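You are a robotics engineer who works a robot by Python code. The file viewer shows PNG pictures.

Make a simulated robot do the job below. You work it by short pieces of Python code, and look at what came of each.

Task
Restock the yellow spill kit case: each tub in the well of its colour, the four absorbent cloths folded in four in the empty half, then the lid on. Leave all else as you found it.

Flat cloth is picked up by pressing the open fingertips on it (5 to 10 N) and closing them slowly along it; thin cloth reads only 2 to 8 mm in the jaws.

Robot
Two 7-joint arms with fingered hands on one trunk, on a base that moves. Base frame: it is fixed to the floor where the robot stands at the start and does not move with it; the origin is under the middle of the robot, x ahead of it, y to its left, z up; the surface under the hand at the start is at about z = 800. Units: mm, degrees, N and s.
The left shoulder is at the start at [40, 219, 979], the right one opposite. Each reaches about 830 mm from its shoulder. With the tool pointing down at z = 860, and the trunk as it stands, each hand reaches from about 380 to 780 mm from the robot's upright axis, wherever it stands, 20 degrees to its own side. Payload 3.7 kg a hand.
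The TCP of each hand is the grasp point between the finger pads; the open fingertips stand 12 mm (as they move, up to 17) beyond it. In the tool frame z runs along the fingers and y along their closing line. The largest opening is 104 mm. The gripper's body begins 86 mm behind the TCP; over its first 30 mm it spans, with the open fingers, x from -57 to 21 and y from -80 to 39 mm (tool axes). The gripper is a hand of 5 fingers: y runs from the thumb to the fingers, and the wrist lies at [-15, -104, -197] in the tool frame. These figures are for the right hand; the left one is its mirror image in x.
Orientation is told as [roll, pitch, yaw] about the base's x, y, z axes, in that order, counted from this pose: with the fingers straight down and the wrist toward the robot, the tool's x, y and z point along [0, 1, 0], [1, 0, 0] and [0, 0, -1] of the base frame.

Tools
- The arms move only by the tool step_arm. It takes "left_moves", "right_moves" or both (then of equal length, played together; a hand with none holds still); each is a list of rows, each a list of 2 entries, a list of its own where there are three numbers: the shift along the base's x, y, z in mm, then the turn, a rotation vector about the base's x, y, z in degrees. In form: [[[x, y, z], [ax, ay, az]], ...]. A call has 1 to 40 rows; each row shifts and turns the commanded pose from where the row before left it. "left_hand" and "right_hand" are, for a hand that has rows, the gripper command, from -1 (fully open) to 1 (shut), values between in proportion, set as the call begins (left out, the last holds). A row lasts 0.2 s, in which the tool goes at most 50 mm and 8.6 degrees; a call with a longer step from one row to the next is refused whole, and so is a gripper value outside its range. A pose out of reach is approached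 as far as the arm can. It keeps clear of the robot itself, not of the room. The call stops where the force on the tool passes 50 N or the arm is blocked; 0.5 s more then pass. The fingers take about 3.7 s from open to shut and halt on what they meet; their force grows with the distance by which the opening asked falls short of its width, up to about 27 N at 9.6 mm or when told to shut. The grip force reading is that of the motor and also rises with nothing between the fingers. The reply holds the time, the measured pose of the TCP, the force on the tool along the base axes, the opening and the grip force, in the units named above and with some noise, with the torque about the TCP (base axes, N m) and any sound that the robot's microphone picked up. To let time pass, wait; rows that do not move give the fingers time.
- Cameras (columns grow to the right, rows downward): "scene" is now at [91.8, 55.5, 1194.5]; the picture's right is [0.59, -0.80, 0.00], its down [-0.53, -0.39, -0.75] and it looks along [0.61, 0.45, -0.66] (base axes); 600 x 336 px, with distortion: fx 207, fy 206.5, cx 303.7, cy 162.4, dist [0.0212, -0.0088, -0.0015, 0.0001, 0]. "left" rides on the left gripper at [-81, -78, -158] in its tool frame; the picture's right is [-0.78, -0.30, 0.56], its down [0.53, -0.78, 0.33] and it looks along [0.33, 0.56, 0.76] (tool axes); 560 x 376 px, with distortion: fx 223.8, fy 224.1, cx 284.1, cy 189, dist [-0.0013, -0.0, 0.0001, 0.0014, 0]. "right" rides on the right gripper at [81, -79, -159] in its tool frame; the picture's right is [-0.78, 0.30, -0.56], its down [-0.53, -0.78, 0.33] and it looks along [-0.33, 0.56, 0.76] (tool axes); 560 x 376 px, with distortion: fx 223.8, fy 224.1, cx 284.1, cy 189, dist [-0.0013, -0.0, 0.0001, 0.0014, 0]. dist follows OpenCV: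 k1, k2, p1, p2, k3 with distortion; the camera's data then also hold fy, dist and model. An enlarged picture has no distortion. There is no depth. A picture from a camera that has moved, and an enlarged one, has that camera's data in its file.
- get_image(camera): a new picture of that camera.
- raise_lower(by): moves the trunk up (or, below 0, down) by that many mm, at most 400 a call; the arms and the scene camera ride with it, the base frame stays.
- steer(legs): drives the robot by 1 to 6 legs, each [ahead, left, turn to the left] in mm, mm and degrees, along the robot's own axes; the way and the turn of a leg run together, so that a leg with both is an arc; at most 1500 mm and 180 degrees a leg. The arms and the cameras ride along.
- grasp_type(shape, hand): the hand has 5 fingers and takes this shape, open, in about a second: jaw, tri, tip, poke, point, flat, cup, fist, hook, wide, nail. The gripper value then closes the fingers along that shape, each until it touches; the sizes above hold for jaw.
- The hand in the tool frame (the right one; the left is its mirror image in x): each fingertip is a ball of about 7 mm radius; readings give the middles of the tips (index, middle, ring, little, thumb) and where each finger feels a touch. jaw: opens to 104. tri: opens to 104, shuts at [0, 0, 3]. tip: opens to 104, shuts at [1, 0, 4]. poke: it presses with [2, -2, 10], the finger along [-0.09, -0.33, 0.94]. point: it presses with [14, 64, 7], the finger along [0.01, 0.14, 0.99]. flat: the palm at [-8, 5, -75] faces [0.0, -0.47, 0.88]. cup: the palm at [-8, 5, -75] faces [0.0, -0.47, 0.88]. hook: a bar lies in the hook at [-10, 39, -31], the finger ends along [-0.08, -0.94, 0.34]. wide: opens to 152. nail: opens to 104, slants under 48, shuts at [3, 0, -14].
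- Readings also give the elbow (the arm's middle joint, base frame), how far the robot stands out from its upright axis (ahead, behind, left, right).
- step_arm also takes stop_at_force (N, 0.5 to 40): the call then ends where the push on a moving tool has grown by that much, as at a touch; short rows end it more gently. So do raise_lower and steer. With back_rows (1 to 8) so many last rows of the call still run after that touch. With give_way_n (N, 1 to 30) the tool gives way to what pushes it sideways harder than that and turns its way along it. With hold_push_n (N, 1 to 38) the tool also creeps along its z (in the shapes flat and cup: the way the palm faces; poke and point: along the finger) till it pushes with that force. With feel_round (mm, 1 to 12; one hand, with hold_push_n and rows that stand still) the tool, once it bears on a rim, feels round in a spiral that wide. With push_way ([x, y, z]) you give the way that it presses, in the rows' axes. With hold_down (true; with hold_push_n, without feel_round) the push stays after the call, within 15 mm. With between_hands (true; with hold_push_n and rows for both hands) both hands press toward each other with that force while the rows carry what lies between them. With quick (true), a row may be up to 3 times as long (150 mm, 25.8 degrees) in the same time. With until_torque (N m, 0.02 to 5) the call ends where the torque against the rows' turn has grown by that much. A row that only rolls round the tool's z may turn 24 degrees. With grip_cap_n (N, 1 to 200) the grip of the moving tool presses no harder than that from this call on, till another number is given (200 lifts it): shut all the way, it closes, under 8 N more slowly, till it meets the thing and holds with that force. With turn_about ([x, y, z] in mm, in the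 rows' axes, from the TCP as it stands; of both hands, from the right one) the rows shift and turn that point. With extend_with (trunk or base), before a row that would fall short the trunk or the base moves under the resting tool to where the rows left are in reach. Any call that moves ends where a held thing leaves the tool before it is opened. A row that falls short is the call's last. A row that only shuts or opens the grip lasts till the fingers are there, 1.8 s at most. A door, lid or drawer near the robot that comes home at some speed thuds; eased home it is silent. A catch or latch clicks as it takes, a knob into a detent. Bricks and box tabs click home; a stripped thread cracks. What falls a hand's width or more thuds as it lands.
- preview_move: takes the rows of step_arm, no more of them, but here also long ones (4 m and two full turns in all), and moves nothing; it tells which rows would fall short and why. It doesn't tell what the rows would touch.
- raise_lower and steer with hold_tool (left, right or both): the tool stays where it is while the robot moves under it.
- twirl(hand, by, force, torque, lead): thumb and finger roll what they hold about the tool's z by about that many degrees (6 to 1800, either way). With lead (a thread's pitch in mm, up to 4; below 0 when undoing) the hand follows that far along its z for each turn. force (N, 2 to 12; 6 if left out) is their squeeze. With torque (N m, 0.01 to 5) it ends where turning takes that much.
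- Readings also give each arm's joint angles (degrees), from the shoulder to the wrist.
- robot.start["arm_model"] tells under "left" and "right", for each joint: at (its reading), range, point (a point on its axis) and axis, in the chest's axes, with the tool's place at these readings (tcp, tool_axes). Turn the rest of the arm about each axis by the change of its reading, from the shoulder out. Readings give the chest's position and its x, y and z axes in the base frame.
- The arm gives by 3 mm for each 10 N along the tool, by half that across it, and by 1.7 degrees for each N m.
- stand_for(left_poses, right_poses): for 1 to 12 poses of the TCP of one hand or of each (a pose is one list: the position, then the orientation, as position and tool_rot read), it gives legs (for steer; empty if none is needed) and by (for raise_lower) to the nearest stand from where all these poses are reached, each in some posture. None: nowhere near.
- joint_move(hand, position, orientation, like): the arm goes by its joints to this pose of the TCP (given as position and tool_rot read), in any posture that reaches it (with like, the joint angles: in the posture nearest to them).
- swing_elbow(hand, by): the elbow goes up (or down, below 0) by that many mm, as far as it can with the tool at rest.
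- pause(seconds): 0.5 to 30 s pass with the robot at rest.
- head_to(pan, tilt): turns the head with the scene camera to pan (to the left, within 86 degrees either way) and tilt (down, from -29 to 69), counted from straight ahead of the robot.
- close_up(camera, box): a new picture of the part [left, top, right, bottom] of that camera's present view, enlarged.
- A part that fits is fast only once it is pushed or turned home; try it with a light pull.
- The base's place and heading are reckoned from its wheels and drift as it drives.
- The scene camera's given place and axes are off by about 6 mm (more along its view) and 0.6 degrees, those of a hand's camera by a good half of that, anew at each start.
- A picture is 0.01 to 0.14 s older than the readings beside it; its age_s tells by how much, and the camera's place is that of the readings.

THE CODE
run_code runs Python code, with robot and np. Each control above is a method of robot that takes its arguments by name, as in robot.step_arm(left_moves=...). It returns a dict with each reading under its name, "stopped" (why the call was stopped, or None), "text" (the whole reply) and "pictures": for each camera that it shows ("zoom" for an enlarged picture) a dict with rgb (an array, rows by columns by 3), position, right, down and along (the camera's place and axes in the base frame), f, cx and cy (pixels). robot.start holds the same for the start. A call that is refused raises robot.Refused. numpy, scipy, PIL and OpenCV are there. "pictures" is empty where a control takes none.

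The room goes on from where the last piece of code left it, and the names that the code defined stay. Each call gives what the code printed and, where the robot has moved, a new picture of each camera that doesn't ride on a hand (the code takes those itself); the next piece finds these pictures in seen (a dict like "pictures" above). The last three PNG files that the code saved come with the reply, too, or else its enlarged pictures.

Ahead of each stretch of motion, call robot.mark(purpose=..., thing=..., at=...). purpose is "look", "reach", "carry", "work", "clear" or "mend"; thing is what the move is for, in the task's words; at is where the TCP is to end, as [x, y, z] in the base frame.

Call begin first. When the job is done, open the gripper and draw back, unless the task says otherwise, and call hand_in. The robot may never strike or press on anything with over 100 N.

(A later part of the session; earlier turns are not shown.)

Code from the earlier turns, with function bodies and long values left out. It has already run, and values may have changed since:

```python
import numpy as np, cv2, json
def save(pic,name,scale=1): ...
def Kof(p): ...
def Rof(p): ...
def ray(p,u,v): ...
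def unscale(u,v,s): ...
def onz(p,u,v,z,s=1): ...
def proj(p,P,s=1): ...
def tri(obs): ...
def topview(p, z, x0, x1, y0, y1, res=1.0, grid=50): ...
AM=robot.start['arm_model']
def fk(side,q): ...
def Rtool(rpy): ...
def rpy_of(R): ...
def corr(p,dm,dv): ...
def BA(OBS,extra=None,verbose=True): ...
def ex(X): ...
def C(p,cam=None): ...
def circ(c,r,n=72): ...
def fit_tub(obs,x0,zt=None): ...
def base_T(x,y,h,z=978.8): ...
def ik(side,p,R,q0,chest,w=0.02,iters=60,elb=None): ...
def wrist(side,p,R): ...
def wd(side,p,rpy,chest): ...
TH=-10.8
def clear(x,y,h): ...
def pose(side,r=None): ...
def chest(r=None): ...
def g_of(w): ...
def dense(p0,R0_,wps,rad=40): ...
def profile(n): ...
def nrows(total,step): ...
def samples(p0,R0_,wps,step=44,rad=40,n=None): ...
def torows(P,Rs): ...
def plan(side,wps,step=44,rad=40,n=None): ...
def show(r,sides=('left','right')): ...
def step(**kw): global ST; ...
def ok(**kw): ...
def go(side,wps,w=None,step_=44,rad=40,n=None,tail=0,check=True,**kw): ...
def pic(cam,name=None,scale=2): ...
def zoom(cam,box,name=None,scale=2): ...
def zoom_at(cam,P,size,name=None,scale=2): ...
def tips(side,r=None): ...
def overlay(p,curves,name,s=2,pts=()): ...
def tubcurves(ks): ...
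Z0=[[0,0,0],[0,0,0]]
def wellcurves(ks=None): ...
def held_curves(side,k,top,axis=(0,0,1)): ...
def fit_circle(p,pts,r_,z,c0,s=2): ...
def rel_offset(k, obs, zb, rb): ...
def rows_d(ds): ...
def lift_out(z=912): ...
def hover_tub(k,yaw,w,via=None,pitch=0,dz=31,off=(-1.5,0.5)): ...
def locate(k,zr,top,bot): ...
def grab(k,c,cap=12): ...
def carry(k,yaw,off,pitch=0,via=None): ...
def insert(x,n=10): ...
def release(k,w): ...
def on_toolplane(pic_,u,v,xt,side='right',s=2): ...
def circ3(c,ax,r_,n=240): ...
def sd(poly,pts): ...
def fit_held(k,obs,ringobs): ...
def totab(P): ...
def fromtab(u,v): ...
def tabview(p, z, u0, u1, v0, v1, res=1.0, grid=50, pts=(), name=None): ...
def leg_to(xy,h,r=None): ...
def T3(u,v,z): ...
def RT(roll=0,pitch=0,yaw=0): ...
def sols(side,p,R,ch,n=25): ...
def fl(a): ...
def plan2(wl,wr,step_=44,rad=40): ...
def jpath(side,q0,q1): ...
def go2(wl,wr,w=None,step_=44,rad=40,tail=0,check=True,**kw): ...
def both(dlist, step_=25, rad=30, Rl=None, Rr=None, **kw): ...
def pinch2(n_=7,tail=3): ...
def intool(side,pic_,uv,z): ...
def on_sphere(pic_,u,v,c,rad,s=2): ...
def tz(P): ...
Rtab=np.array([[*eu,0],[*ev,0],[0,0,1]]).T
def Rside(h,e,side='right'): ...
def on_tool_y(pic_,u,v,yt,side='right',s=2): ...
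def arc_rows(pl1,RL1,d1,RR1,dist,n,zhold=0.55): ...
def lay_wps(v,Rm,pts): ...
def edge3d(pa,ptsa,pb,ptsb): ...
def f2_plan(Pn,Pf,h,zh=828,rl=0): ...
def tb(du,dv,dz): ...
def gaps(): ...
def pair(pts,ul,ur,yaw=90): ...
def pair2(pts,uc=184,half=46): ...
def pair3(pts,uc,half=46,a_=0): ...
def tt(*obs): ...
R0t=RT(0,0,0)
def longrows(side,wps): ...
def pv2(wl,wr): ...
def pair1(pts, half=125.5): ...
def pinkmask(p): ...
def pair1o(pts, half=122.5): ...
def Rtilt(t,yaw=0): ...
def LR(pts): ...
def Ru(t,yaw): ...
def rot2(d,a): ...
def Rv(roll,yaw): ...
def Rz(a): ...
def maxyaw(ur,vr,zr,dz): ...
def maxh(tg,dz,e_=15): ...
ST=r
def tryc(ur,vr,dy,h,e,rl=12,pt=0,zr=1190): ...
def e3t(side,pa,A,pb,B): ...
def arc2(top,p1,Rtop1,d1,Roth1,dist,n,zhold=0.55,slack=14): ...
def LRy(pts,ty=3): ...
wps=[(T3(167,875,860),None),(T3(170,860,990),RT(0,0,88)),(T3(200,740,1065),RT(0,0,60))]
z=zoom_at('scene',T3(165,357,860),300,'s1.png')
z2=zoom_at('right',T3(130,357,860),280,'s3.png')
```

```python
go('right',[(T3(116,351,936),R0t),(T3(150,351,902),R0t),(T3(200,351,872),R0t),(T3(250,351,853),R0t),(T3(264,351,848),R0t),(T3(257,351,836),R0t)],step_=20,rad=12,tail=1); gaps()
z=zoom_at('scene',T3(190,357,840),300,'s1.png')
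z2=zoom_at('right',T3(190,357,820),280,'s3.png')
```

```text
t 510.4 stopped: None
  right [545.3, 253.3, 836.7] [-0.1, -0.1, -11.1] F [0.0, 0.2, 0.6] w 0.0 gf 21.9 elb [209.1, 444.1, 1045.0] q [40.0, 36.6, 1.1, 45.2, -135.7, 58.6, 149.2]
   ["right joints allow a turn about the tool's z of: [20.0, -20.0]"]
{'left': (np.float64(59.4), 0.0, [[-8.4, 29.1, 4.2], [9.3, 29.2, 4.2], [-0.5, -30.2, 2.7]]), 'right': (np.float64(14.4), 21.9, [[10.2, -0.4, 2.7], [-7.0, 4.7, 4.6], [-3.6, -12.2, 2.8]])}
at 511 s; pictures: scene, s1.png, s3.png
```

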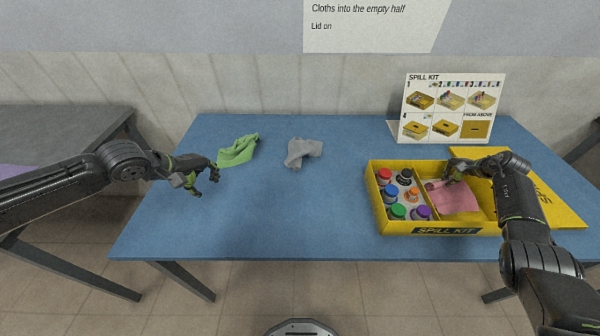

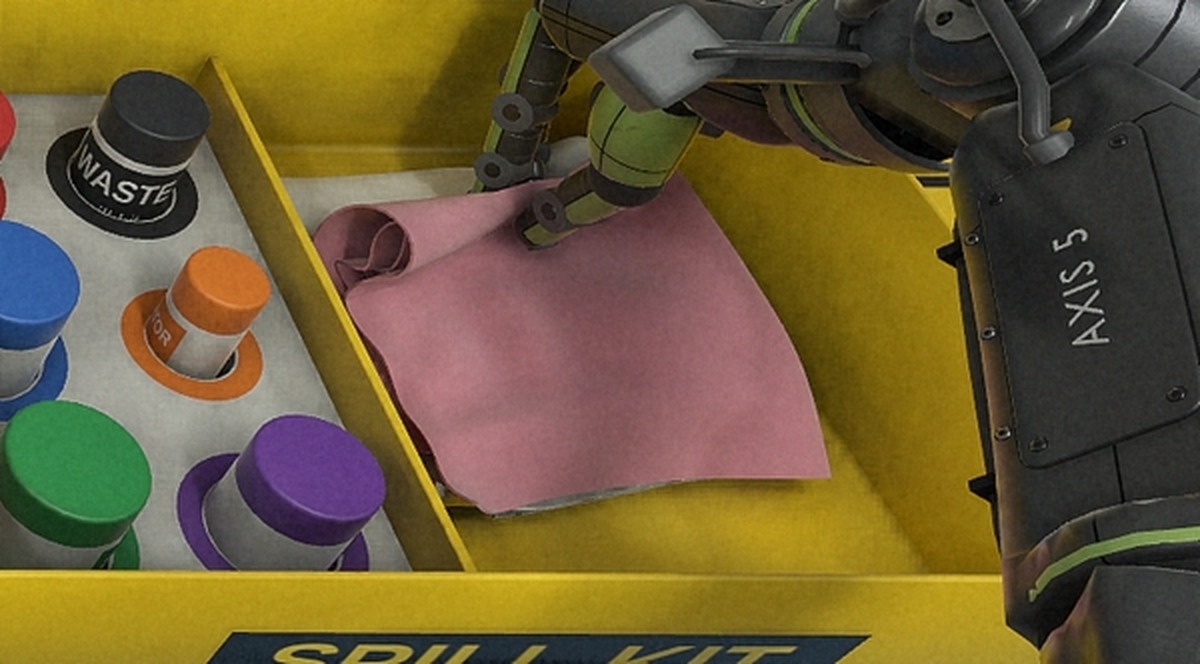

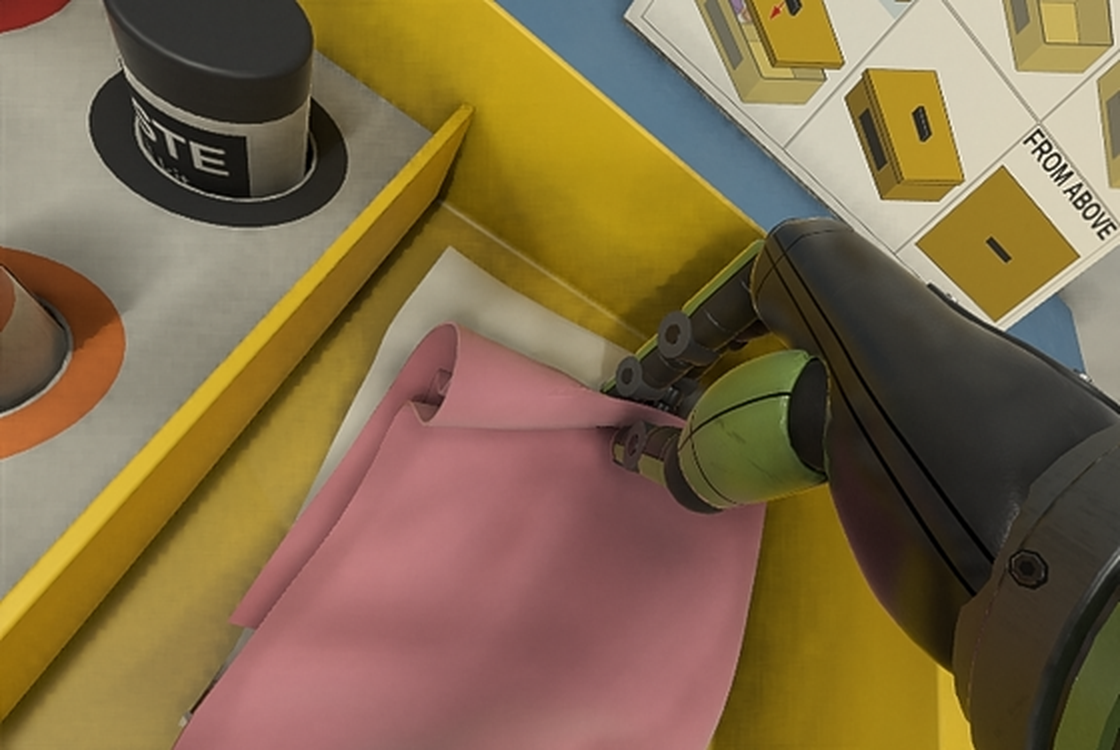

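```python
print(tz(onz(C(z2),232,622,818,2)).round(),tz(onz(C(z),493,513,818,2)).round(),tz(onz(C(z),830,477,815,2)).round())
robot.mark(purpose='clear',thing='folded pink cloth',at=T3(250,370,960).tolist())
go('right',[(T3(256,351,830),Rtilt(10))],step_=24,stop_at_force=6)
step(right_moves=[Z0]*4,right_hand=g_of(20))
z=zoom_at('scene',T3(220,357,840),260,'s1.png')
z2=zoom_at('right',T3(220,357,820),260,'s3.png')
```

```text
[161. 432. 818.] [129. 415. 818.] [145. 285. 815.]
t 511.7 stopped: None
  right [546.3, 252.9, 830.8] [0.2, 9.8, -10.8] F [-1.1, 0.5, 1.6] w 0.0 gf 22.4 elb [258.0, 444.9, 1094.0] q [55.3, 34.6, -5.7, 24.2, -140.7, 60.8, 145.5]
   ['right_touch: [-, [-9.5, 40.8, -71.3], -, -, -]', "right joints allow a turn about the tool's z of: [20.0, 0.0]"]
t 514.3 stopped: None
  right [546.3, 252.9, 829.6] [0.2, 9.8, -10.7] F [-0.3, 0.5, 0.1] w 16.5 gf 0.7 elb [257.9, 444.8, 1092.9] q [55.2, 34.5, -5.7, 24.2, -140.7, 60.7, 145.5]
   ["right joints allow a turn about the tool's z of: [20.0, 0.0]"]
at 514 s; pictures: scene, s1.png, s3.png
```

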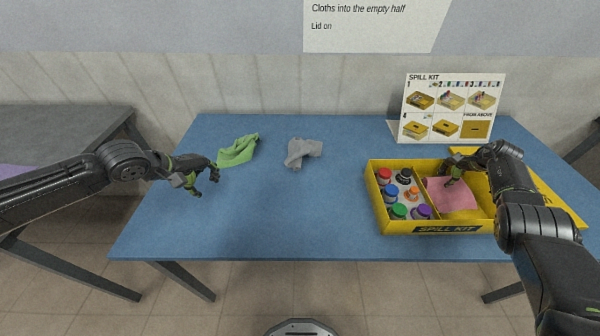

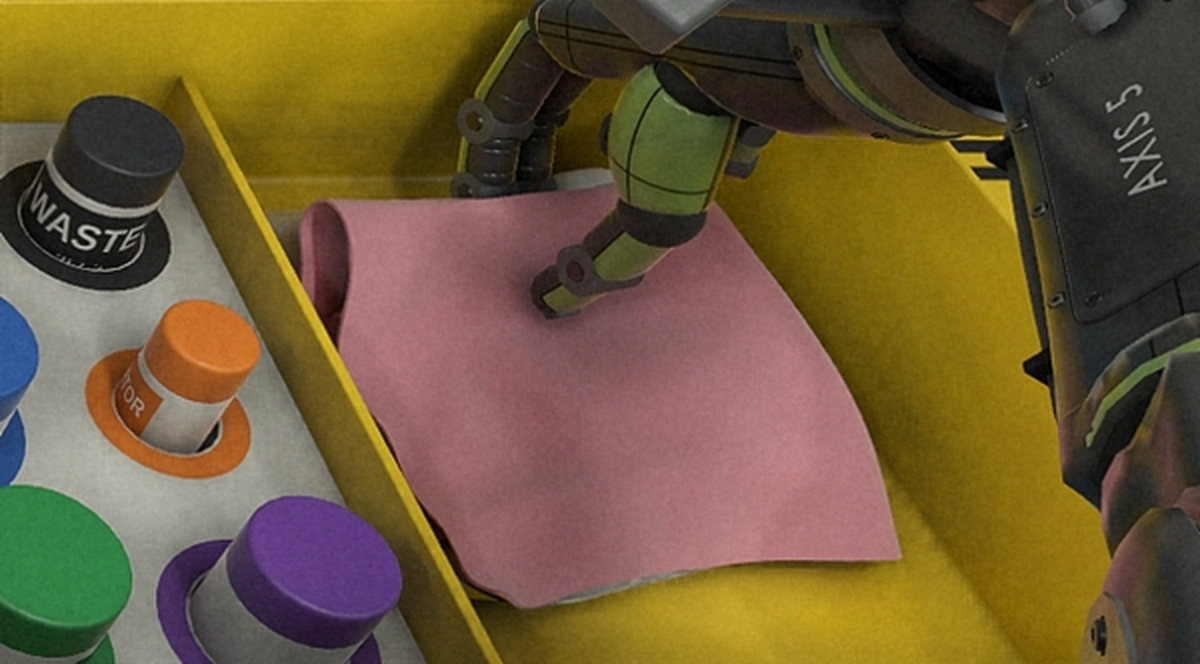

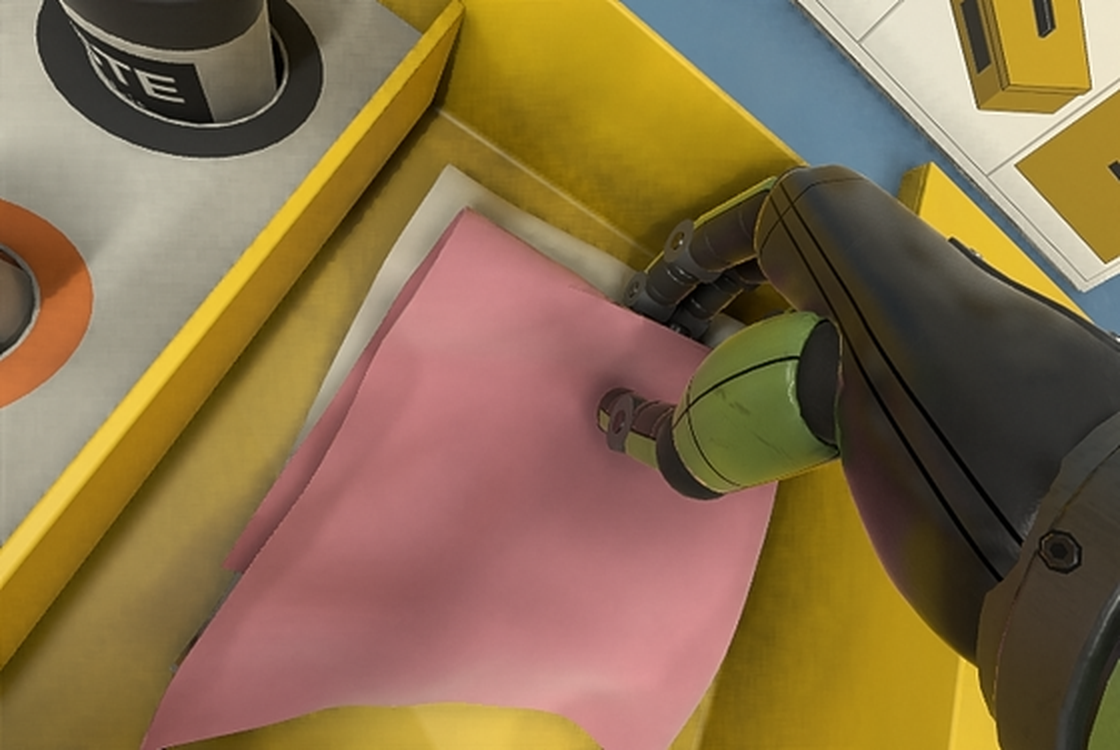

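```python
go('right',[(T3(254,351,870),Rtilt(6)),(T3(240,365,930),Rtilt(0,5)),(T3(215,410,990),RT(0,0,18))],step_=32,rad=25,tail=1)
z=zoom_at('scene',T3(200,357,830),260,'s1.png')
z2=zoom_at('right',T3(200,357,820),280,'s3.png')
im=tabview(C(z2),822,60,330,250,470,0.33,20,name='s2.png')
```

```text
t 517.1 stopped: None
  right [516.0, 319.0, 990.3] [-0.3, 0.2, 7.2] F [0.0, 0.4, 0.0] w 17.8 gf 0.1 elb [180.0, 417.9, 1060.0] q [37.8, 43.8, 3.9, 75.9, -125.8, 87.2, 151.5]
   ["right joints allow a turn about the tool's z of: [30.0, -50.0]"]
at 517 s; pictures: scene, s1.png, s3.png, s2.png
```

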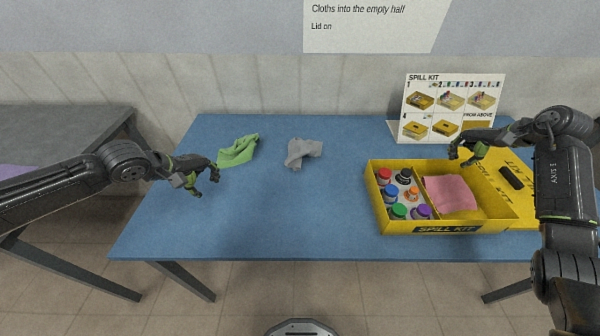

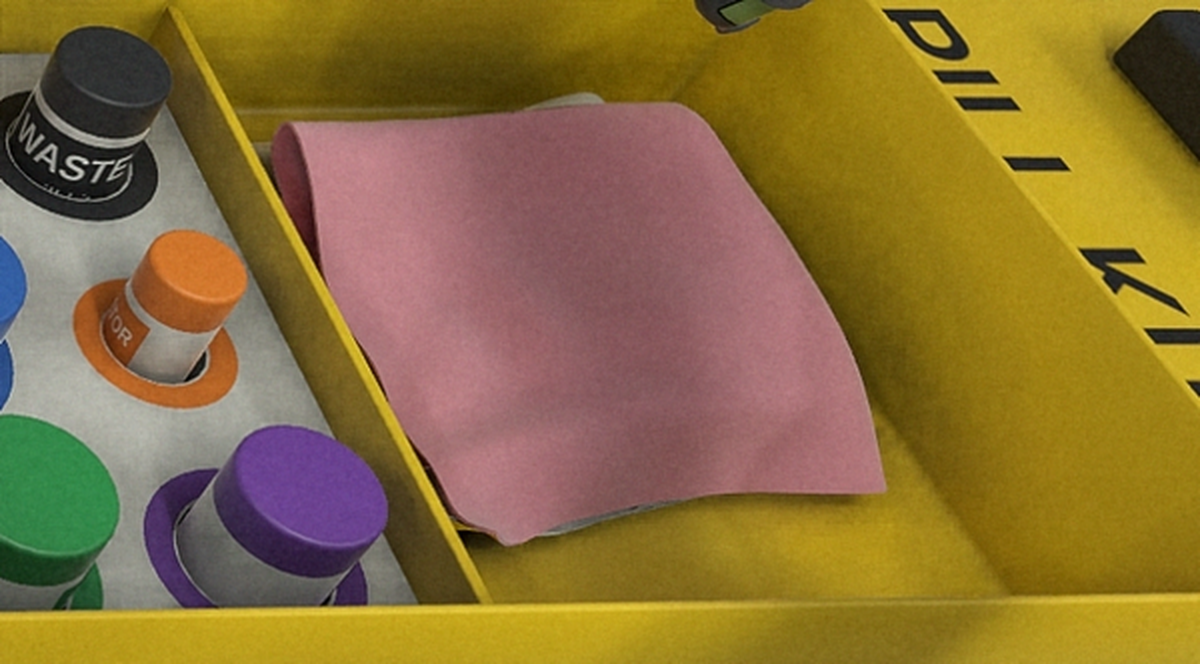

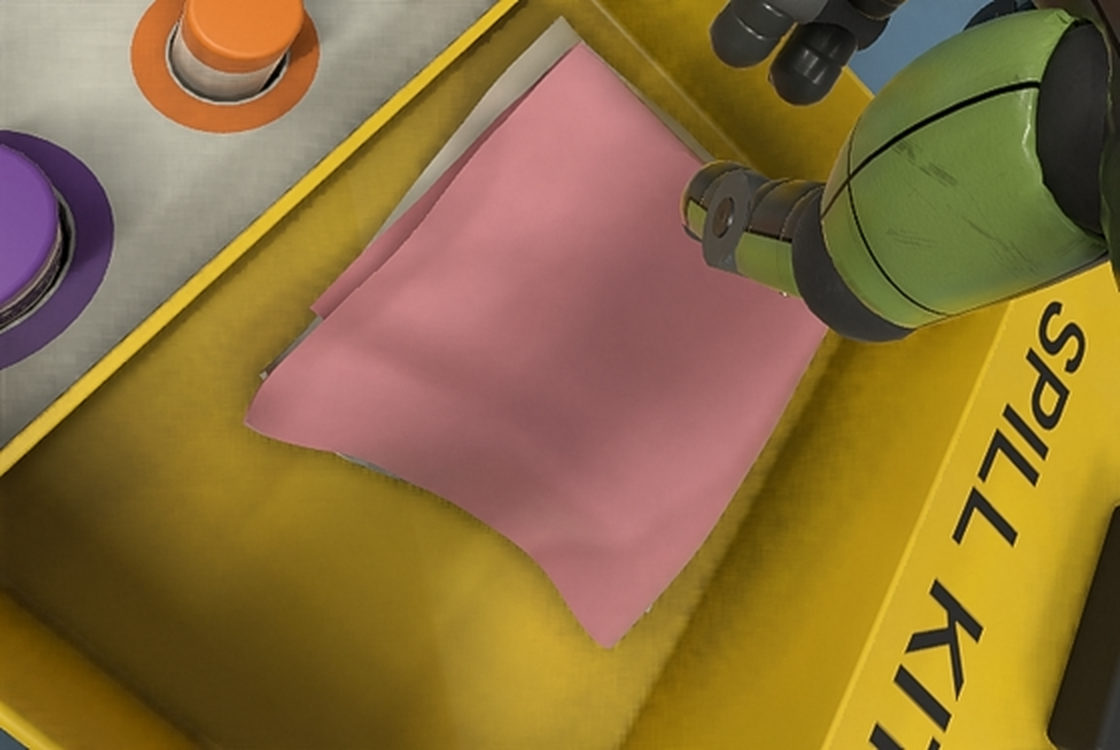

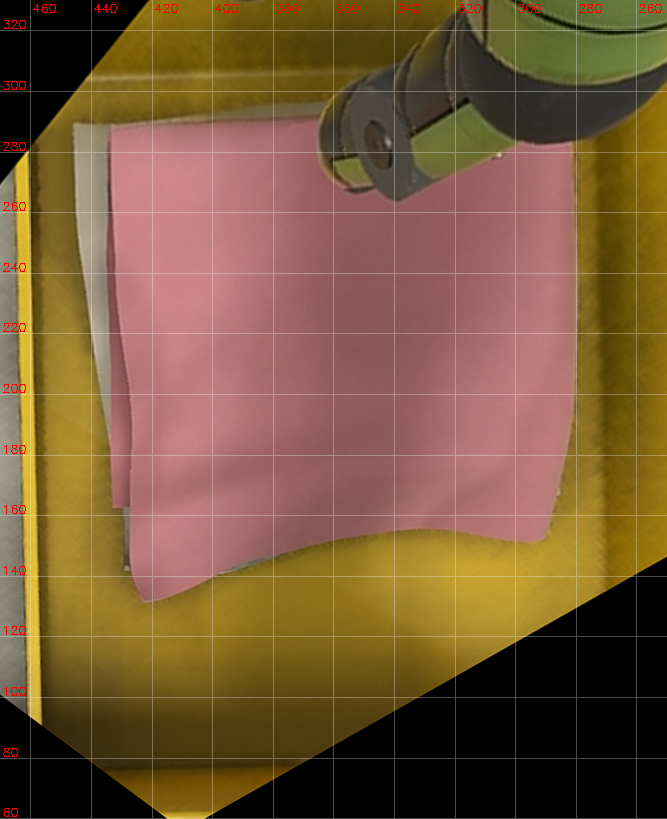

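```python
import inspect
p=pic('scene')
from PIL import Image
Image.fromarray(p['rgb']).resize((1200,672),Image.LANCZOS).save('scene.png')
print(pose('left')); print(pose('right'))
print(ST['text'][:2500])
```

```text
(array([ 592.9, 1067.6,  950.3]), array([[ 0.6,  0.8,  0. ],
       [ 0.8, -0.6, -0. ],
       [ 0. ,  0. , -1. ]]))
(array([516. , 319. , 990.3]), array([[-0.1,  1. , -0. ],
       [ 1. ,  0.1, -0. ],
       [-0. , -0. , -1. ]]))
time: 517.1
left_position: [592.9, 1067.6, 950.3]
left_tool_rot: [0.2, -0.6, -36.2]
left_force: [-0.3, -0.1, -0.2]
left_moment: [-0.01, -0.05, 0.01]
left_width: 43.2
left_finger_force: 0.1
left_shape: tri
left_fingertips: [[-8.4, 29.1, 4.2], [9.3, 29.2, 4.2], [24.6, -7.8, -54.6], [36.5, -8.4, -61.8], [-0.5, -30.2, 2.7]]
left_joint angles: [67.1, 72.1, -78.6, 113.8, 65.4, -47.6, 22.9]
left_elbow: [323.2, 1362.9, 1186.1]
right_position: [516.0, 319.0, 990.3]
right_tool_rot: [-0.3, 0.2, 7.2]
right_force: [0.0, 0.4, 0.0]
right_moment: [-0.05, 0.01, -0.04]
right_width: 17.8
right_finger_force: 0.1
right_shape: tri
right_fingertips: [[8.4, 16.6, 3.5], [-8.5, 17.2, 4.5], [-24.5, -6.8, -54.9], [-36.0, -8.6, -62.3], [0.2, -18.7, 2.7]]
right_joint angles: [37.8, 43.8, 3.9, 75.9, -125.8, 87.2, 151.5]
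right_elbow: [180.0, 417.9, 1060.0]
right joints allow a turn about the tool's z of: [30.0, -50.0]
trunk travel left (down, up): [-464.0, 7.0]
robot x, y, heading: [78.6, 888.0, -11.3]
stands out: [600.0, 290.0, 580.0, 570.0]
chest position: [78.0, 886.5, 1227.1]
chest axes: [[0.9803, -0.1976, -0.0022], [0.1976, 0.9803, 0.0002], [0.0021, -0.0007, 1.0]]
head pan, tilt: [0.0, 46.0]
at 517 s; pictures: scene.png
```

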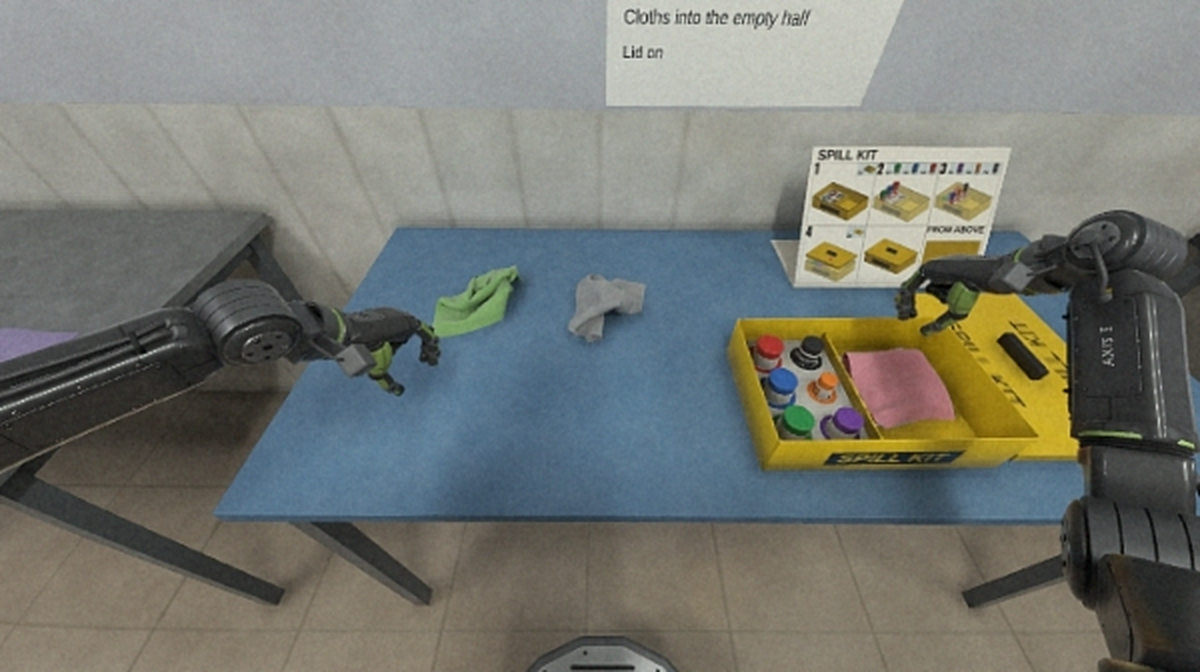

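```python
zg=zoom_at('scene',T3(450,890,805),110,'grey.png')
zn=zoom_at('scene',T3(460,1180,805),110,'green.png')
pl=pic('left','left.png')
```

```text
at 517 s; pictures: grey.png, green.png, left.png
```

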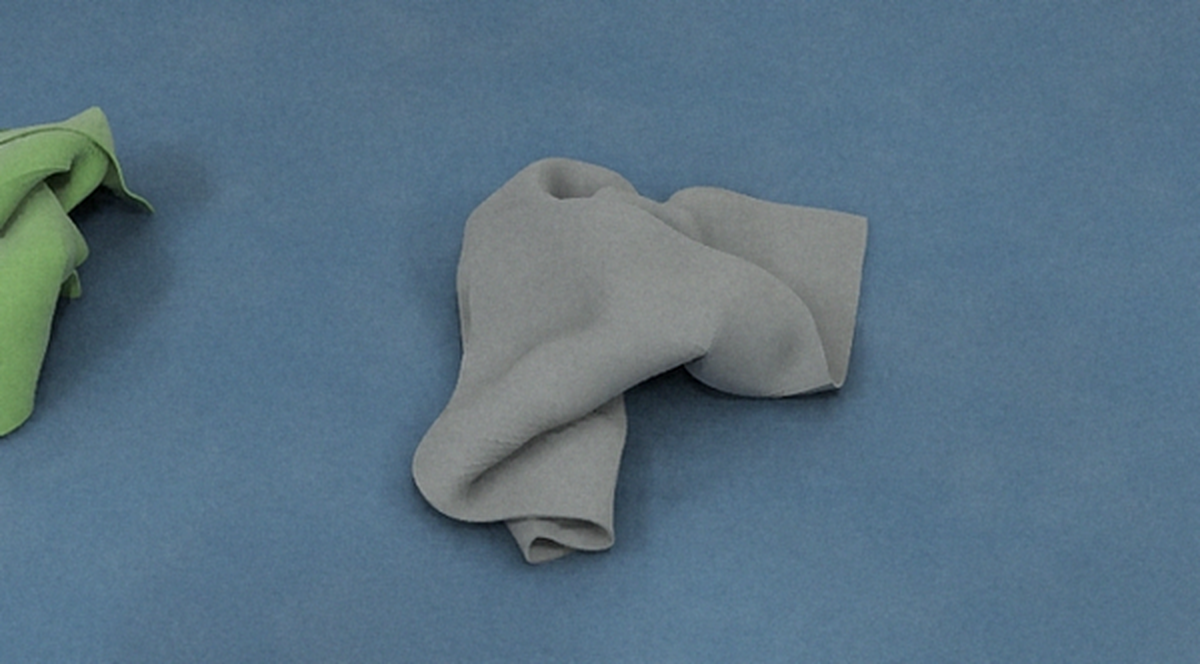

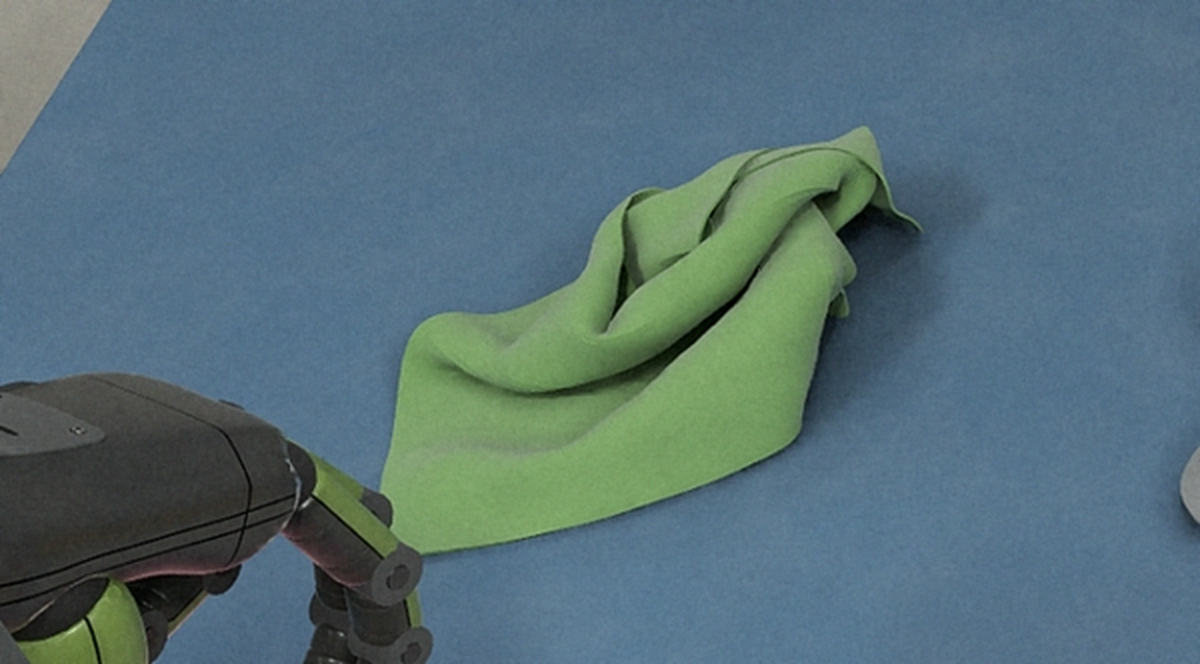

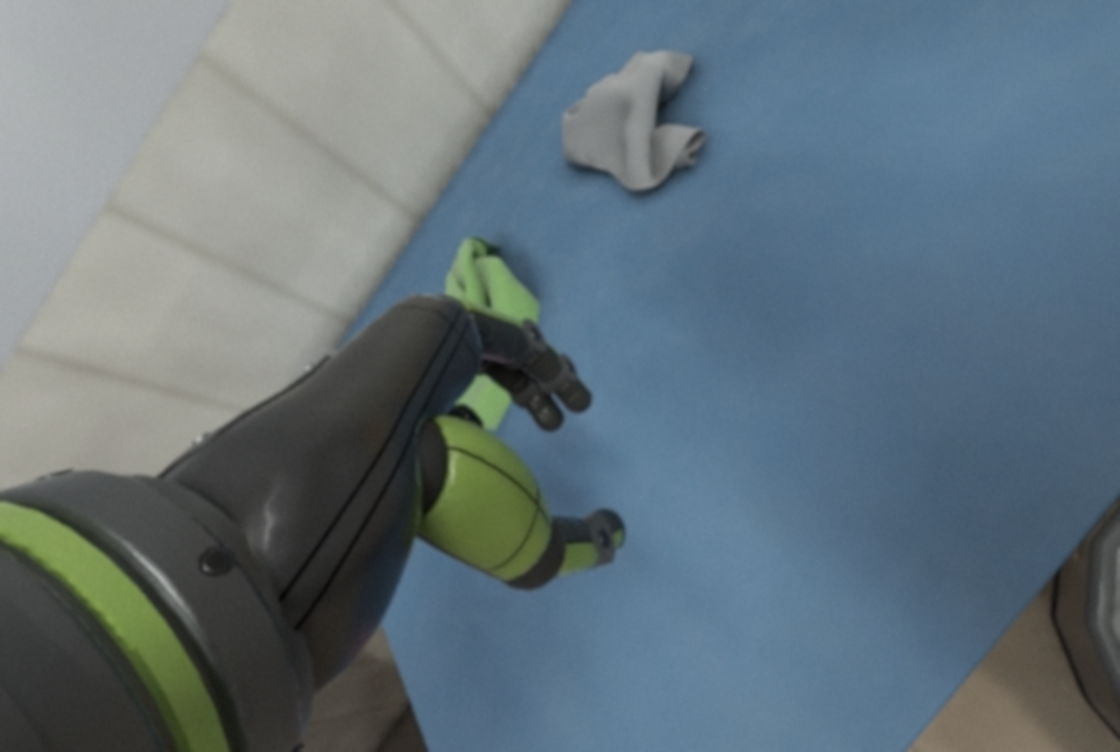

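```python
tabview(C(zn),801,280,640,1020,1340,res=0.4,grid=50,name='green_t.png')
tabview(C(zg),801,280,640,720,1040,res=0.4,grid=50,name='grey_t.png')
zl=zoom_at('left',T3(380,1200,805),160,'lz.png')
```

```text
at 517 s; pictures: green_t.png, grey_t.png, lz.png
```

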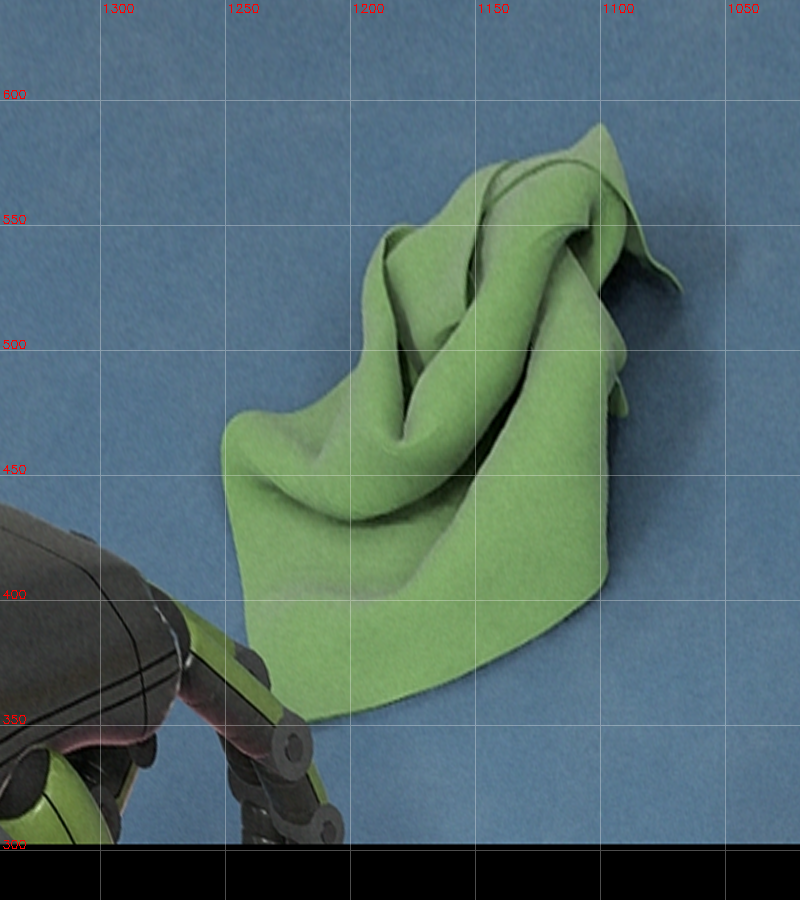

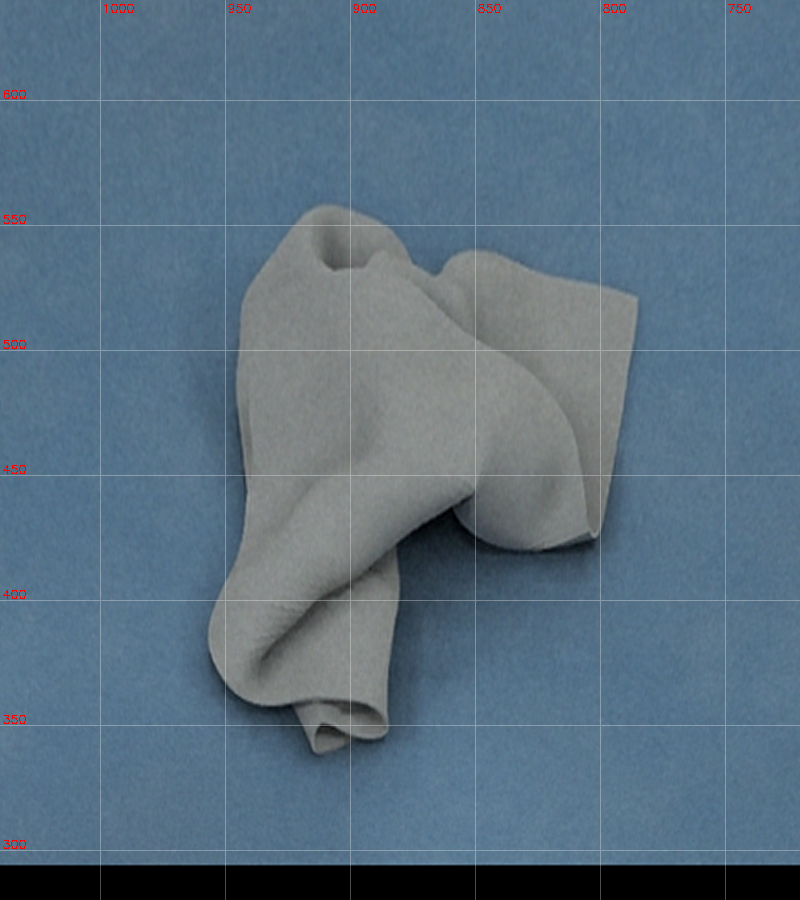

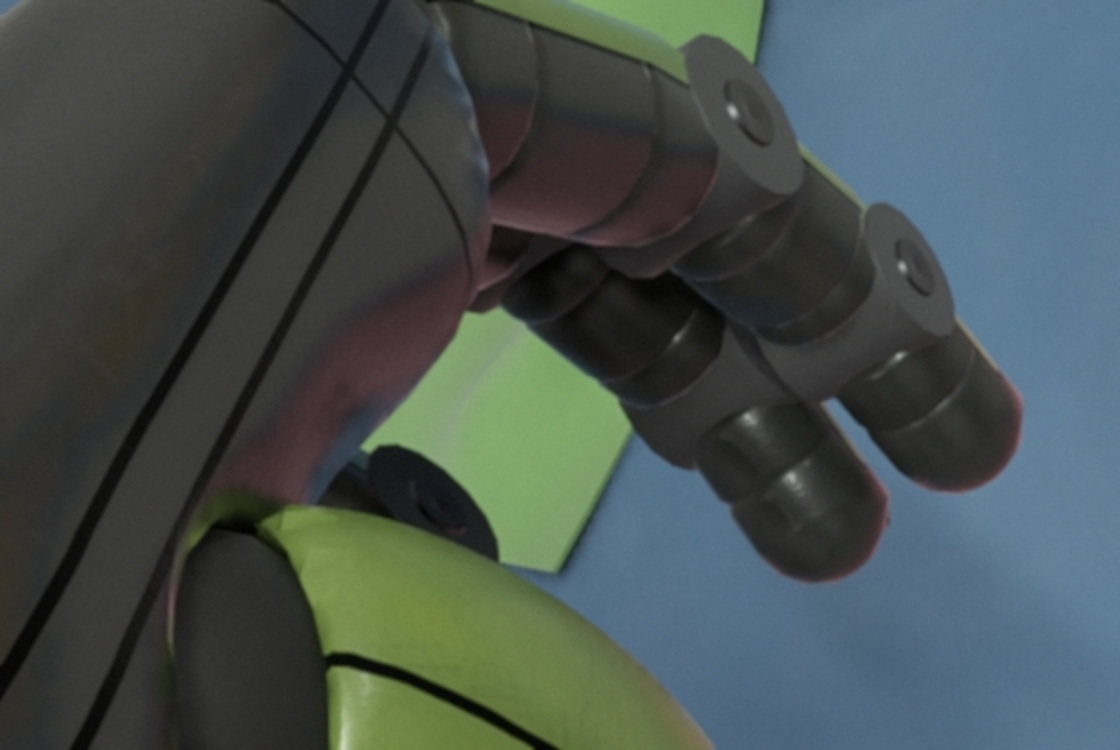

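```python
za=zoom_at('scene',T3(380,905,810),60,'g1.png')
zb=zoom_at('left',T3(420,890,810),150,'g2.png')
pr_=pic('right'); print(proj(C(pr_),T3(420,890,810)))
zc=zoom_at('right',T3(420,890,810),200,'g3.png')
```

```text
[[107.9 -32.4]]
at 517 s; pictures: g1.png, g2.png, g3.png
```

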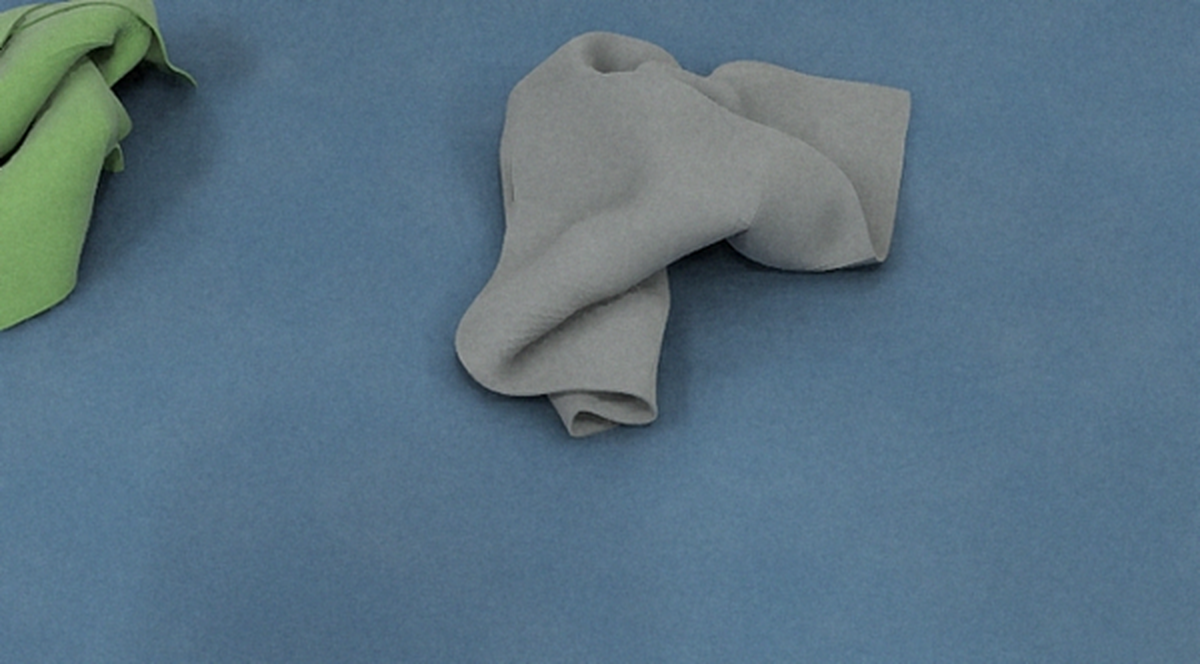

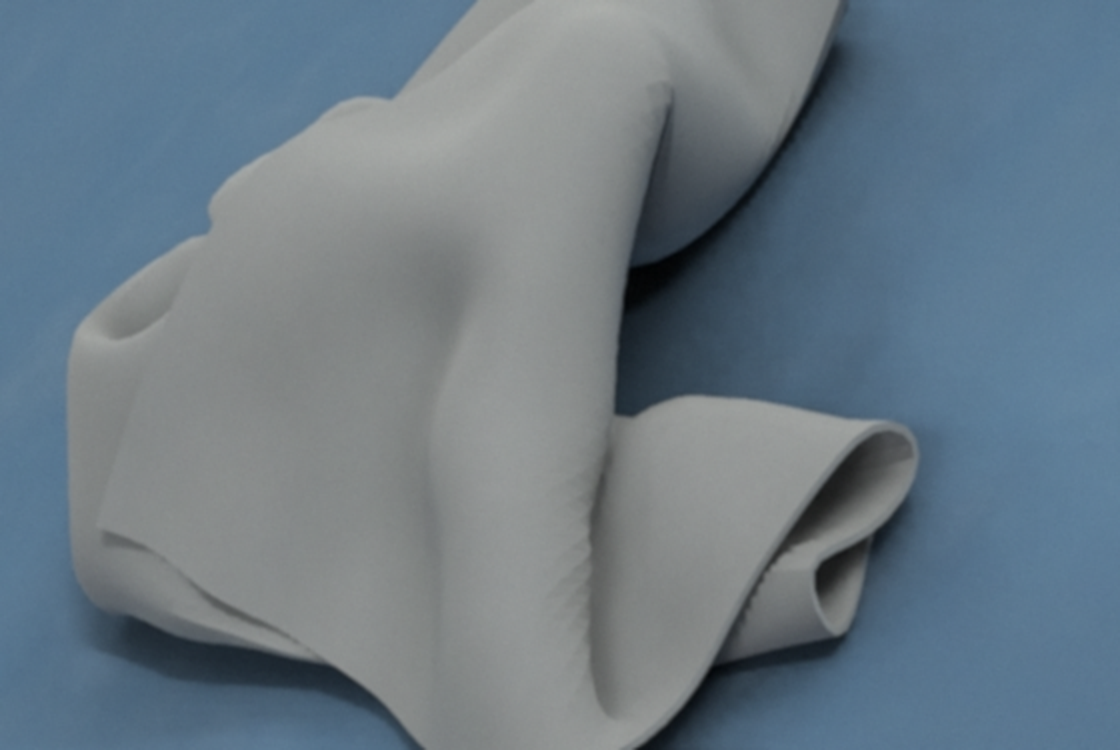

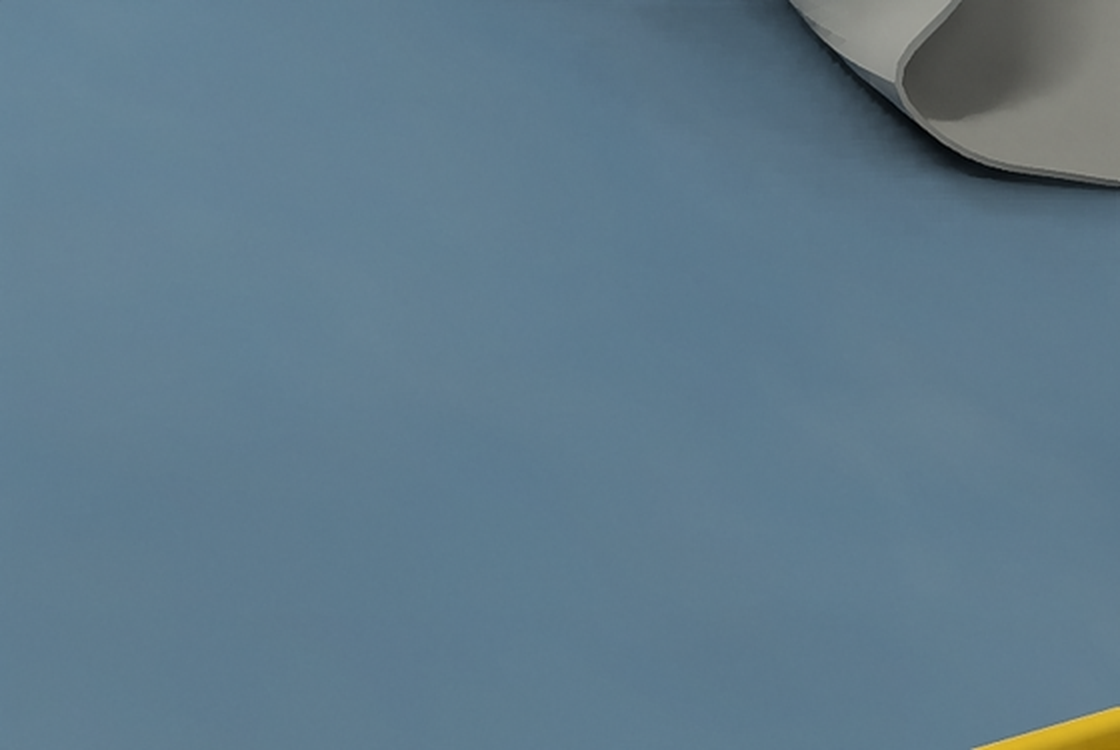

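```python
print(AM['right']['range']); print(AM['right']['point'][1])
c0,Rc0=chest()
def chest_at(u,v,z): 
    return (T3(u,v,z),Rtab.copy())
print(tz(c0))
qn=np.array([86,50,-85,100,80,-60,20.])
for bu in (-235,-220):
  for cz in (1226,1120,1050):
    for yaw in (-15,0,15):
        ch=chest_at(bu,885,cz)
        P=T3(490,810,810); R=RT(0,0,yaw)
        sh=ch[0]+ch[1]@np.array(AM['right']['point'][1])
        q,e=ik('right',P,R,qn,ch)
        print(bu,cz,yaw,round(np.linalg.norm(wrist('right',P,R)-sh)),q.round(),round(e,1))
```

```text
[[-66.0, 170.0], [-23.0, 147.0], [-147.0, 147.0], [2.0, 144.0], [-164.0, 164.0], [-115.0, 115.0], [-172.0, 172.0]]
[39.6, -221.5, 0.1]
[-321.6  885.4 1227.1]
-235 1226 -15 641 [ 69. -11. -92.   8.  53. -40.  53.] 26.0
-235 1226 0 635 [ 69.  -8. -91.   8.  67. -34.  29.] 20.8
-235 1226 15 636 [ 69.  -6. -84.   8.  79. -31.  -0.] 22.4
-235 1120 -15 612 [ 79. -11. -96.   9.  66. -50.  47.] 1.0
-235 1120 0 606 [ 80.  -2. -93.  23.  68. -47.  34.] 0.1
-235 1120 15 608 [ 79.  -1. -86.  20.  78. -44.   8.] 0.1
-235 1050 -15 603 [ 87.  -3. -95.  26.  64. -60.  53.] 0.0
-235 1050 0 597 [ 86.   3. -92.  32.  68. -55.  37.] 0.0
-235 1050 15 599 [ 85.   5. -87.  31.  77. -51.  14.] 0.0
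-220 1226 -15 627 [ 69. -11. -93.   8.  55. -41.  54.] 13.9
-220 1226 0 621 [ 69.  -8. -93.   8.  68. -34.  29.] 8.5
-220 1226 15 623 [ 68.  -6. -84.   8.  79. -32.  -0.] 10.0
-220 1120 -15 598 [ 80.  -0. -96.  31.  58. -56.  60.] 0.0
-220 1120 0 592 [ 80.   5. -93.  37.  62. -50.  44.] 0.0
-220 1120 15 594 [ 79.   7. -89.  35.  72. -45.  20.] 0.0
-220 1050 -15 589 [ 87.   3. -94.  39.  60. -63.  60.] 0.0
-220 1050 0 583 [ 86.   8. -92.  43.  64. -57.  44.] 0.0
-220 1050 15 584 [ 85.  10. -88.  42.  73. -52.  22.] 0.0
at 517 s; pictures: none, as the robot has not moved
```

```python
ch=chest_at(-221,885,1227)
q0=np.array(ST['right_joint angles'])
P=T3(400,780,1020); R=RT(0,0,0)
q1,e=ik('right',P,R,np.array([86,40,-85,80,70,-55,30.]),ch); print(q1.round(),e)
for s in np.linspace(0,1,11):
    q=q0+(q1-q0)*s; p,Rr,pts,_=fk('right',q)
    W=lambda x:tz(ch[0]+ch[1]@x).round()
    print(round(s,1),'tcp',W(p),'wrist',W(pts[5]),'elb',W(pts[3]),'z-axis',(Rtab.T@ch[1]@Rr[:,2]).round(2))
# how would plain rows do from here (relative, before the drive)?
pv2(None,[(T3(300,780,1020),RT(0,0,0))])
```

```text
[ 88.  27. -88.  82.  56. -70.  60.] 0.006074290512410194
0.0 tcp [321. 414. 990.] wrist [ 226.  367. 1188.] elb [ -26.  443. 1059.] z-axis [ 0. -0. -1.]
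0.1 tcp [ 389.  512. 1046.] wrist [ 255.  413. 1195.] elb [  -6.  453. 1066.] z-axis [ 0.3  0.2 -0.9]
0.2 tcp [ 426.  604. 1118.] wrist [ 277.  460. 1204.] elb [  13.  462. 1076.] z-axis [ 0.5  0.4 -0.8]
0.3 tcp [ 443.  674. 1192.] wrist [ 294.  508. 1212.] elb [  31.  472. 1088.] z-axis [ 0.6  0.6 -0.5]
0.4 tcp [ 455.  720. 1250.] wrist [ 306.  556. 1220.] elb [  47.  481. 1102.] z-axis [ 0.7  0.6 -0.3]
0.5 tcp [ 473.  747. 1280.] wrist [ 312.  602. 1226.] elb [  62.  491. 1118.] z-axis [ 0.7  0.6 -0.2]
0.6 tcp [ 495.  767. 1275.] wrist [ 313.  645. 1230.] elb [  76.  501. 1135.] z-axis [ 0.8  0.6 -0.3]
0.7 tcp [ 511.  784. 1233.] wrist [ 311.  683. 1230.] elb [  87.  510. 1153.] z-axis [ 0.7  0.5 -0.5]
0.8 tcp [ 505.  798. 1164.] wrist [ 307.  717. 1229.] elb [  97.  520. 1173.] z-axis [ 0.6  0.4 -0.7]
0.9 tcp [ 469.  798. 1085.] wrist [ 301.  744. 1224.] elb [ 105.  529. 1194.] z-axis [ 0.3  0.2 -0.9]
1.0 tcp [ 400.  780. 1020.] wrist [ 295.  765. 1217.] elb [ 110.  537. 1216.] z-axis [-0.  0. -1.]
right hand would fall short: row 1 (row 1: joint 5, 7 at its end (1 is at the shoulder); short by 163.0 mm and 8.0 degrees; another posture of the arm reaches the last pose; with extend_with the robot looks for a place from which the rows are in reach)
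right fingertips at the last pose, as now bent (base frame): [[687.0, 672.0, 1016.0], [684.0, 656.0, 1016.0], [657.0, 644.0, 1075.0], [653.0, 633.0, 1082.0], [651.0, 670.0, 1017.0]]
at 517 s; pictures: scene
```

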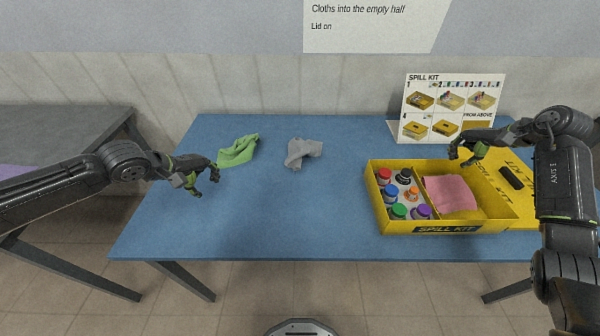

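```python
P=T3(430,790,1010); R=RT(0,0,0)
robot.mark(purpose='reach',thing='grey absorbent cloth',at=T3(490,810,812).round().tolist())
leg=leg_to(T3(-220,885,0)[:2],TH); print(leg)
ST=robot.steer(legs=[leg]); show(ST); print(tz(chest()[0]), ST['robot x, y, heading'])
q1,e=ik('right',P,R,np.array([86,40,-85,80,70,-55,30.]),chest()); print(q1.round(),e)
try:
    ST=robot.joint_move(hand='right',position=P.round(1).tolist(),orientation=[0,0,TH],like=q1.round(1).tolist()); show(ST)
except robot.Refused as ex: print('REF',ex)
pr1=pic('right','r.png')
```

```text
[101.29480765888388, -1.5572905668730264, 0.5]
t 519.0 stopped: None
  left [689.3, 1053.2, 950.2] [0.0, -0.3, -35.5] F [-0.6, 0.2, -0.5] w 43.2 gf 0.1 elb [416.2, 1344.9, 1186.0] q [67.2, 72.1, -78.6, 113.7, 65.7, -48.0, 22.7]
  right [620.5, 303.8, 990.1] [-0.3, 0.2, 7.8] F [0.0, 0.1, 0.3] w 17.8 gf 0.0 elb [283.0, 398.9, 1059.9] q [37.7, 43.8, 4.0, 76.1, -125.8, 87.2, 151.6]
[-220.7  884.  1227. ] [175.0, 868.3, -10.9]
[ 87.  22. -89.  71.  57. -66.  56.] 0.004946768124685029
t 524.2 stopped: None
  left [689.3, 1054.1, 950.0] [0.0, -0.3, -35.5] F [-0.2, 0.2, -0.1] w 43.2 gf 0.1 elb [416.2, 1344.9, 1186.0] q [67.2, 72.1, -78.6, 113.8, 65.7, -48.0, 22.8]
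  right [798.1, 652.2, 1010.6] [0.2, 0.1, -11.0] F [-0.2, 0.5, 0.1] w 17.8 gf 0.0 elb [448.1, 489.1, 1204.0] q [85.3, 22.1, -85.3, 71.7, 55.4, -68.0, 55.2]
at 524 s; pictures: scene, r.png
```

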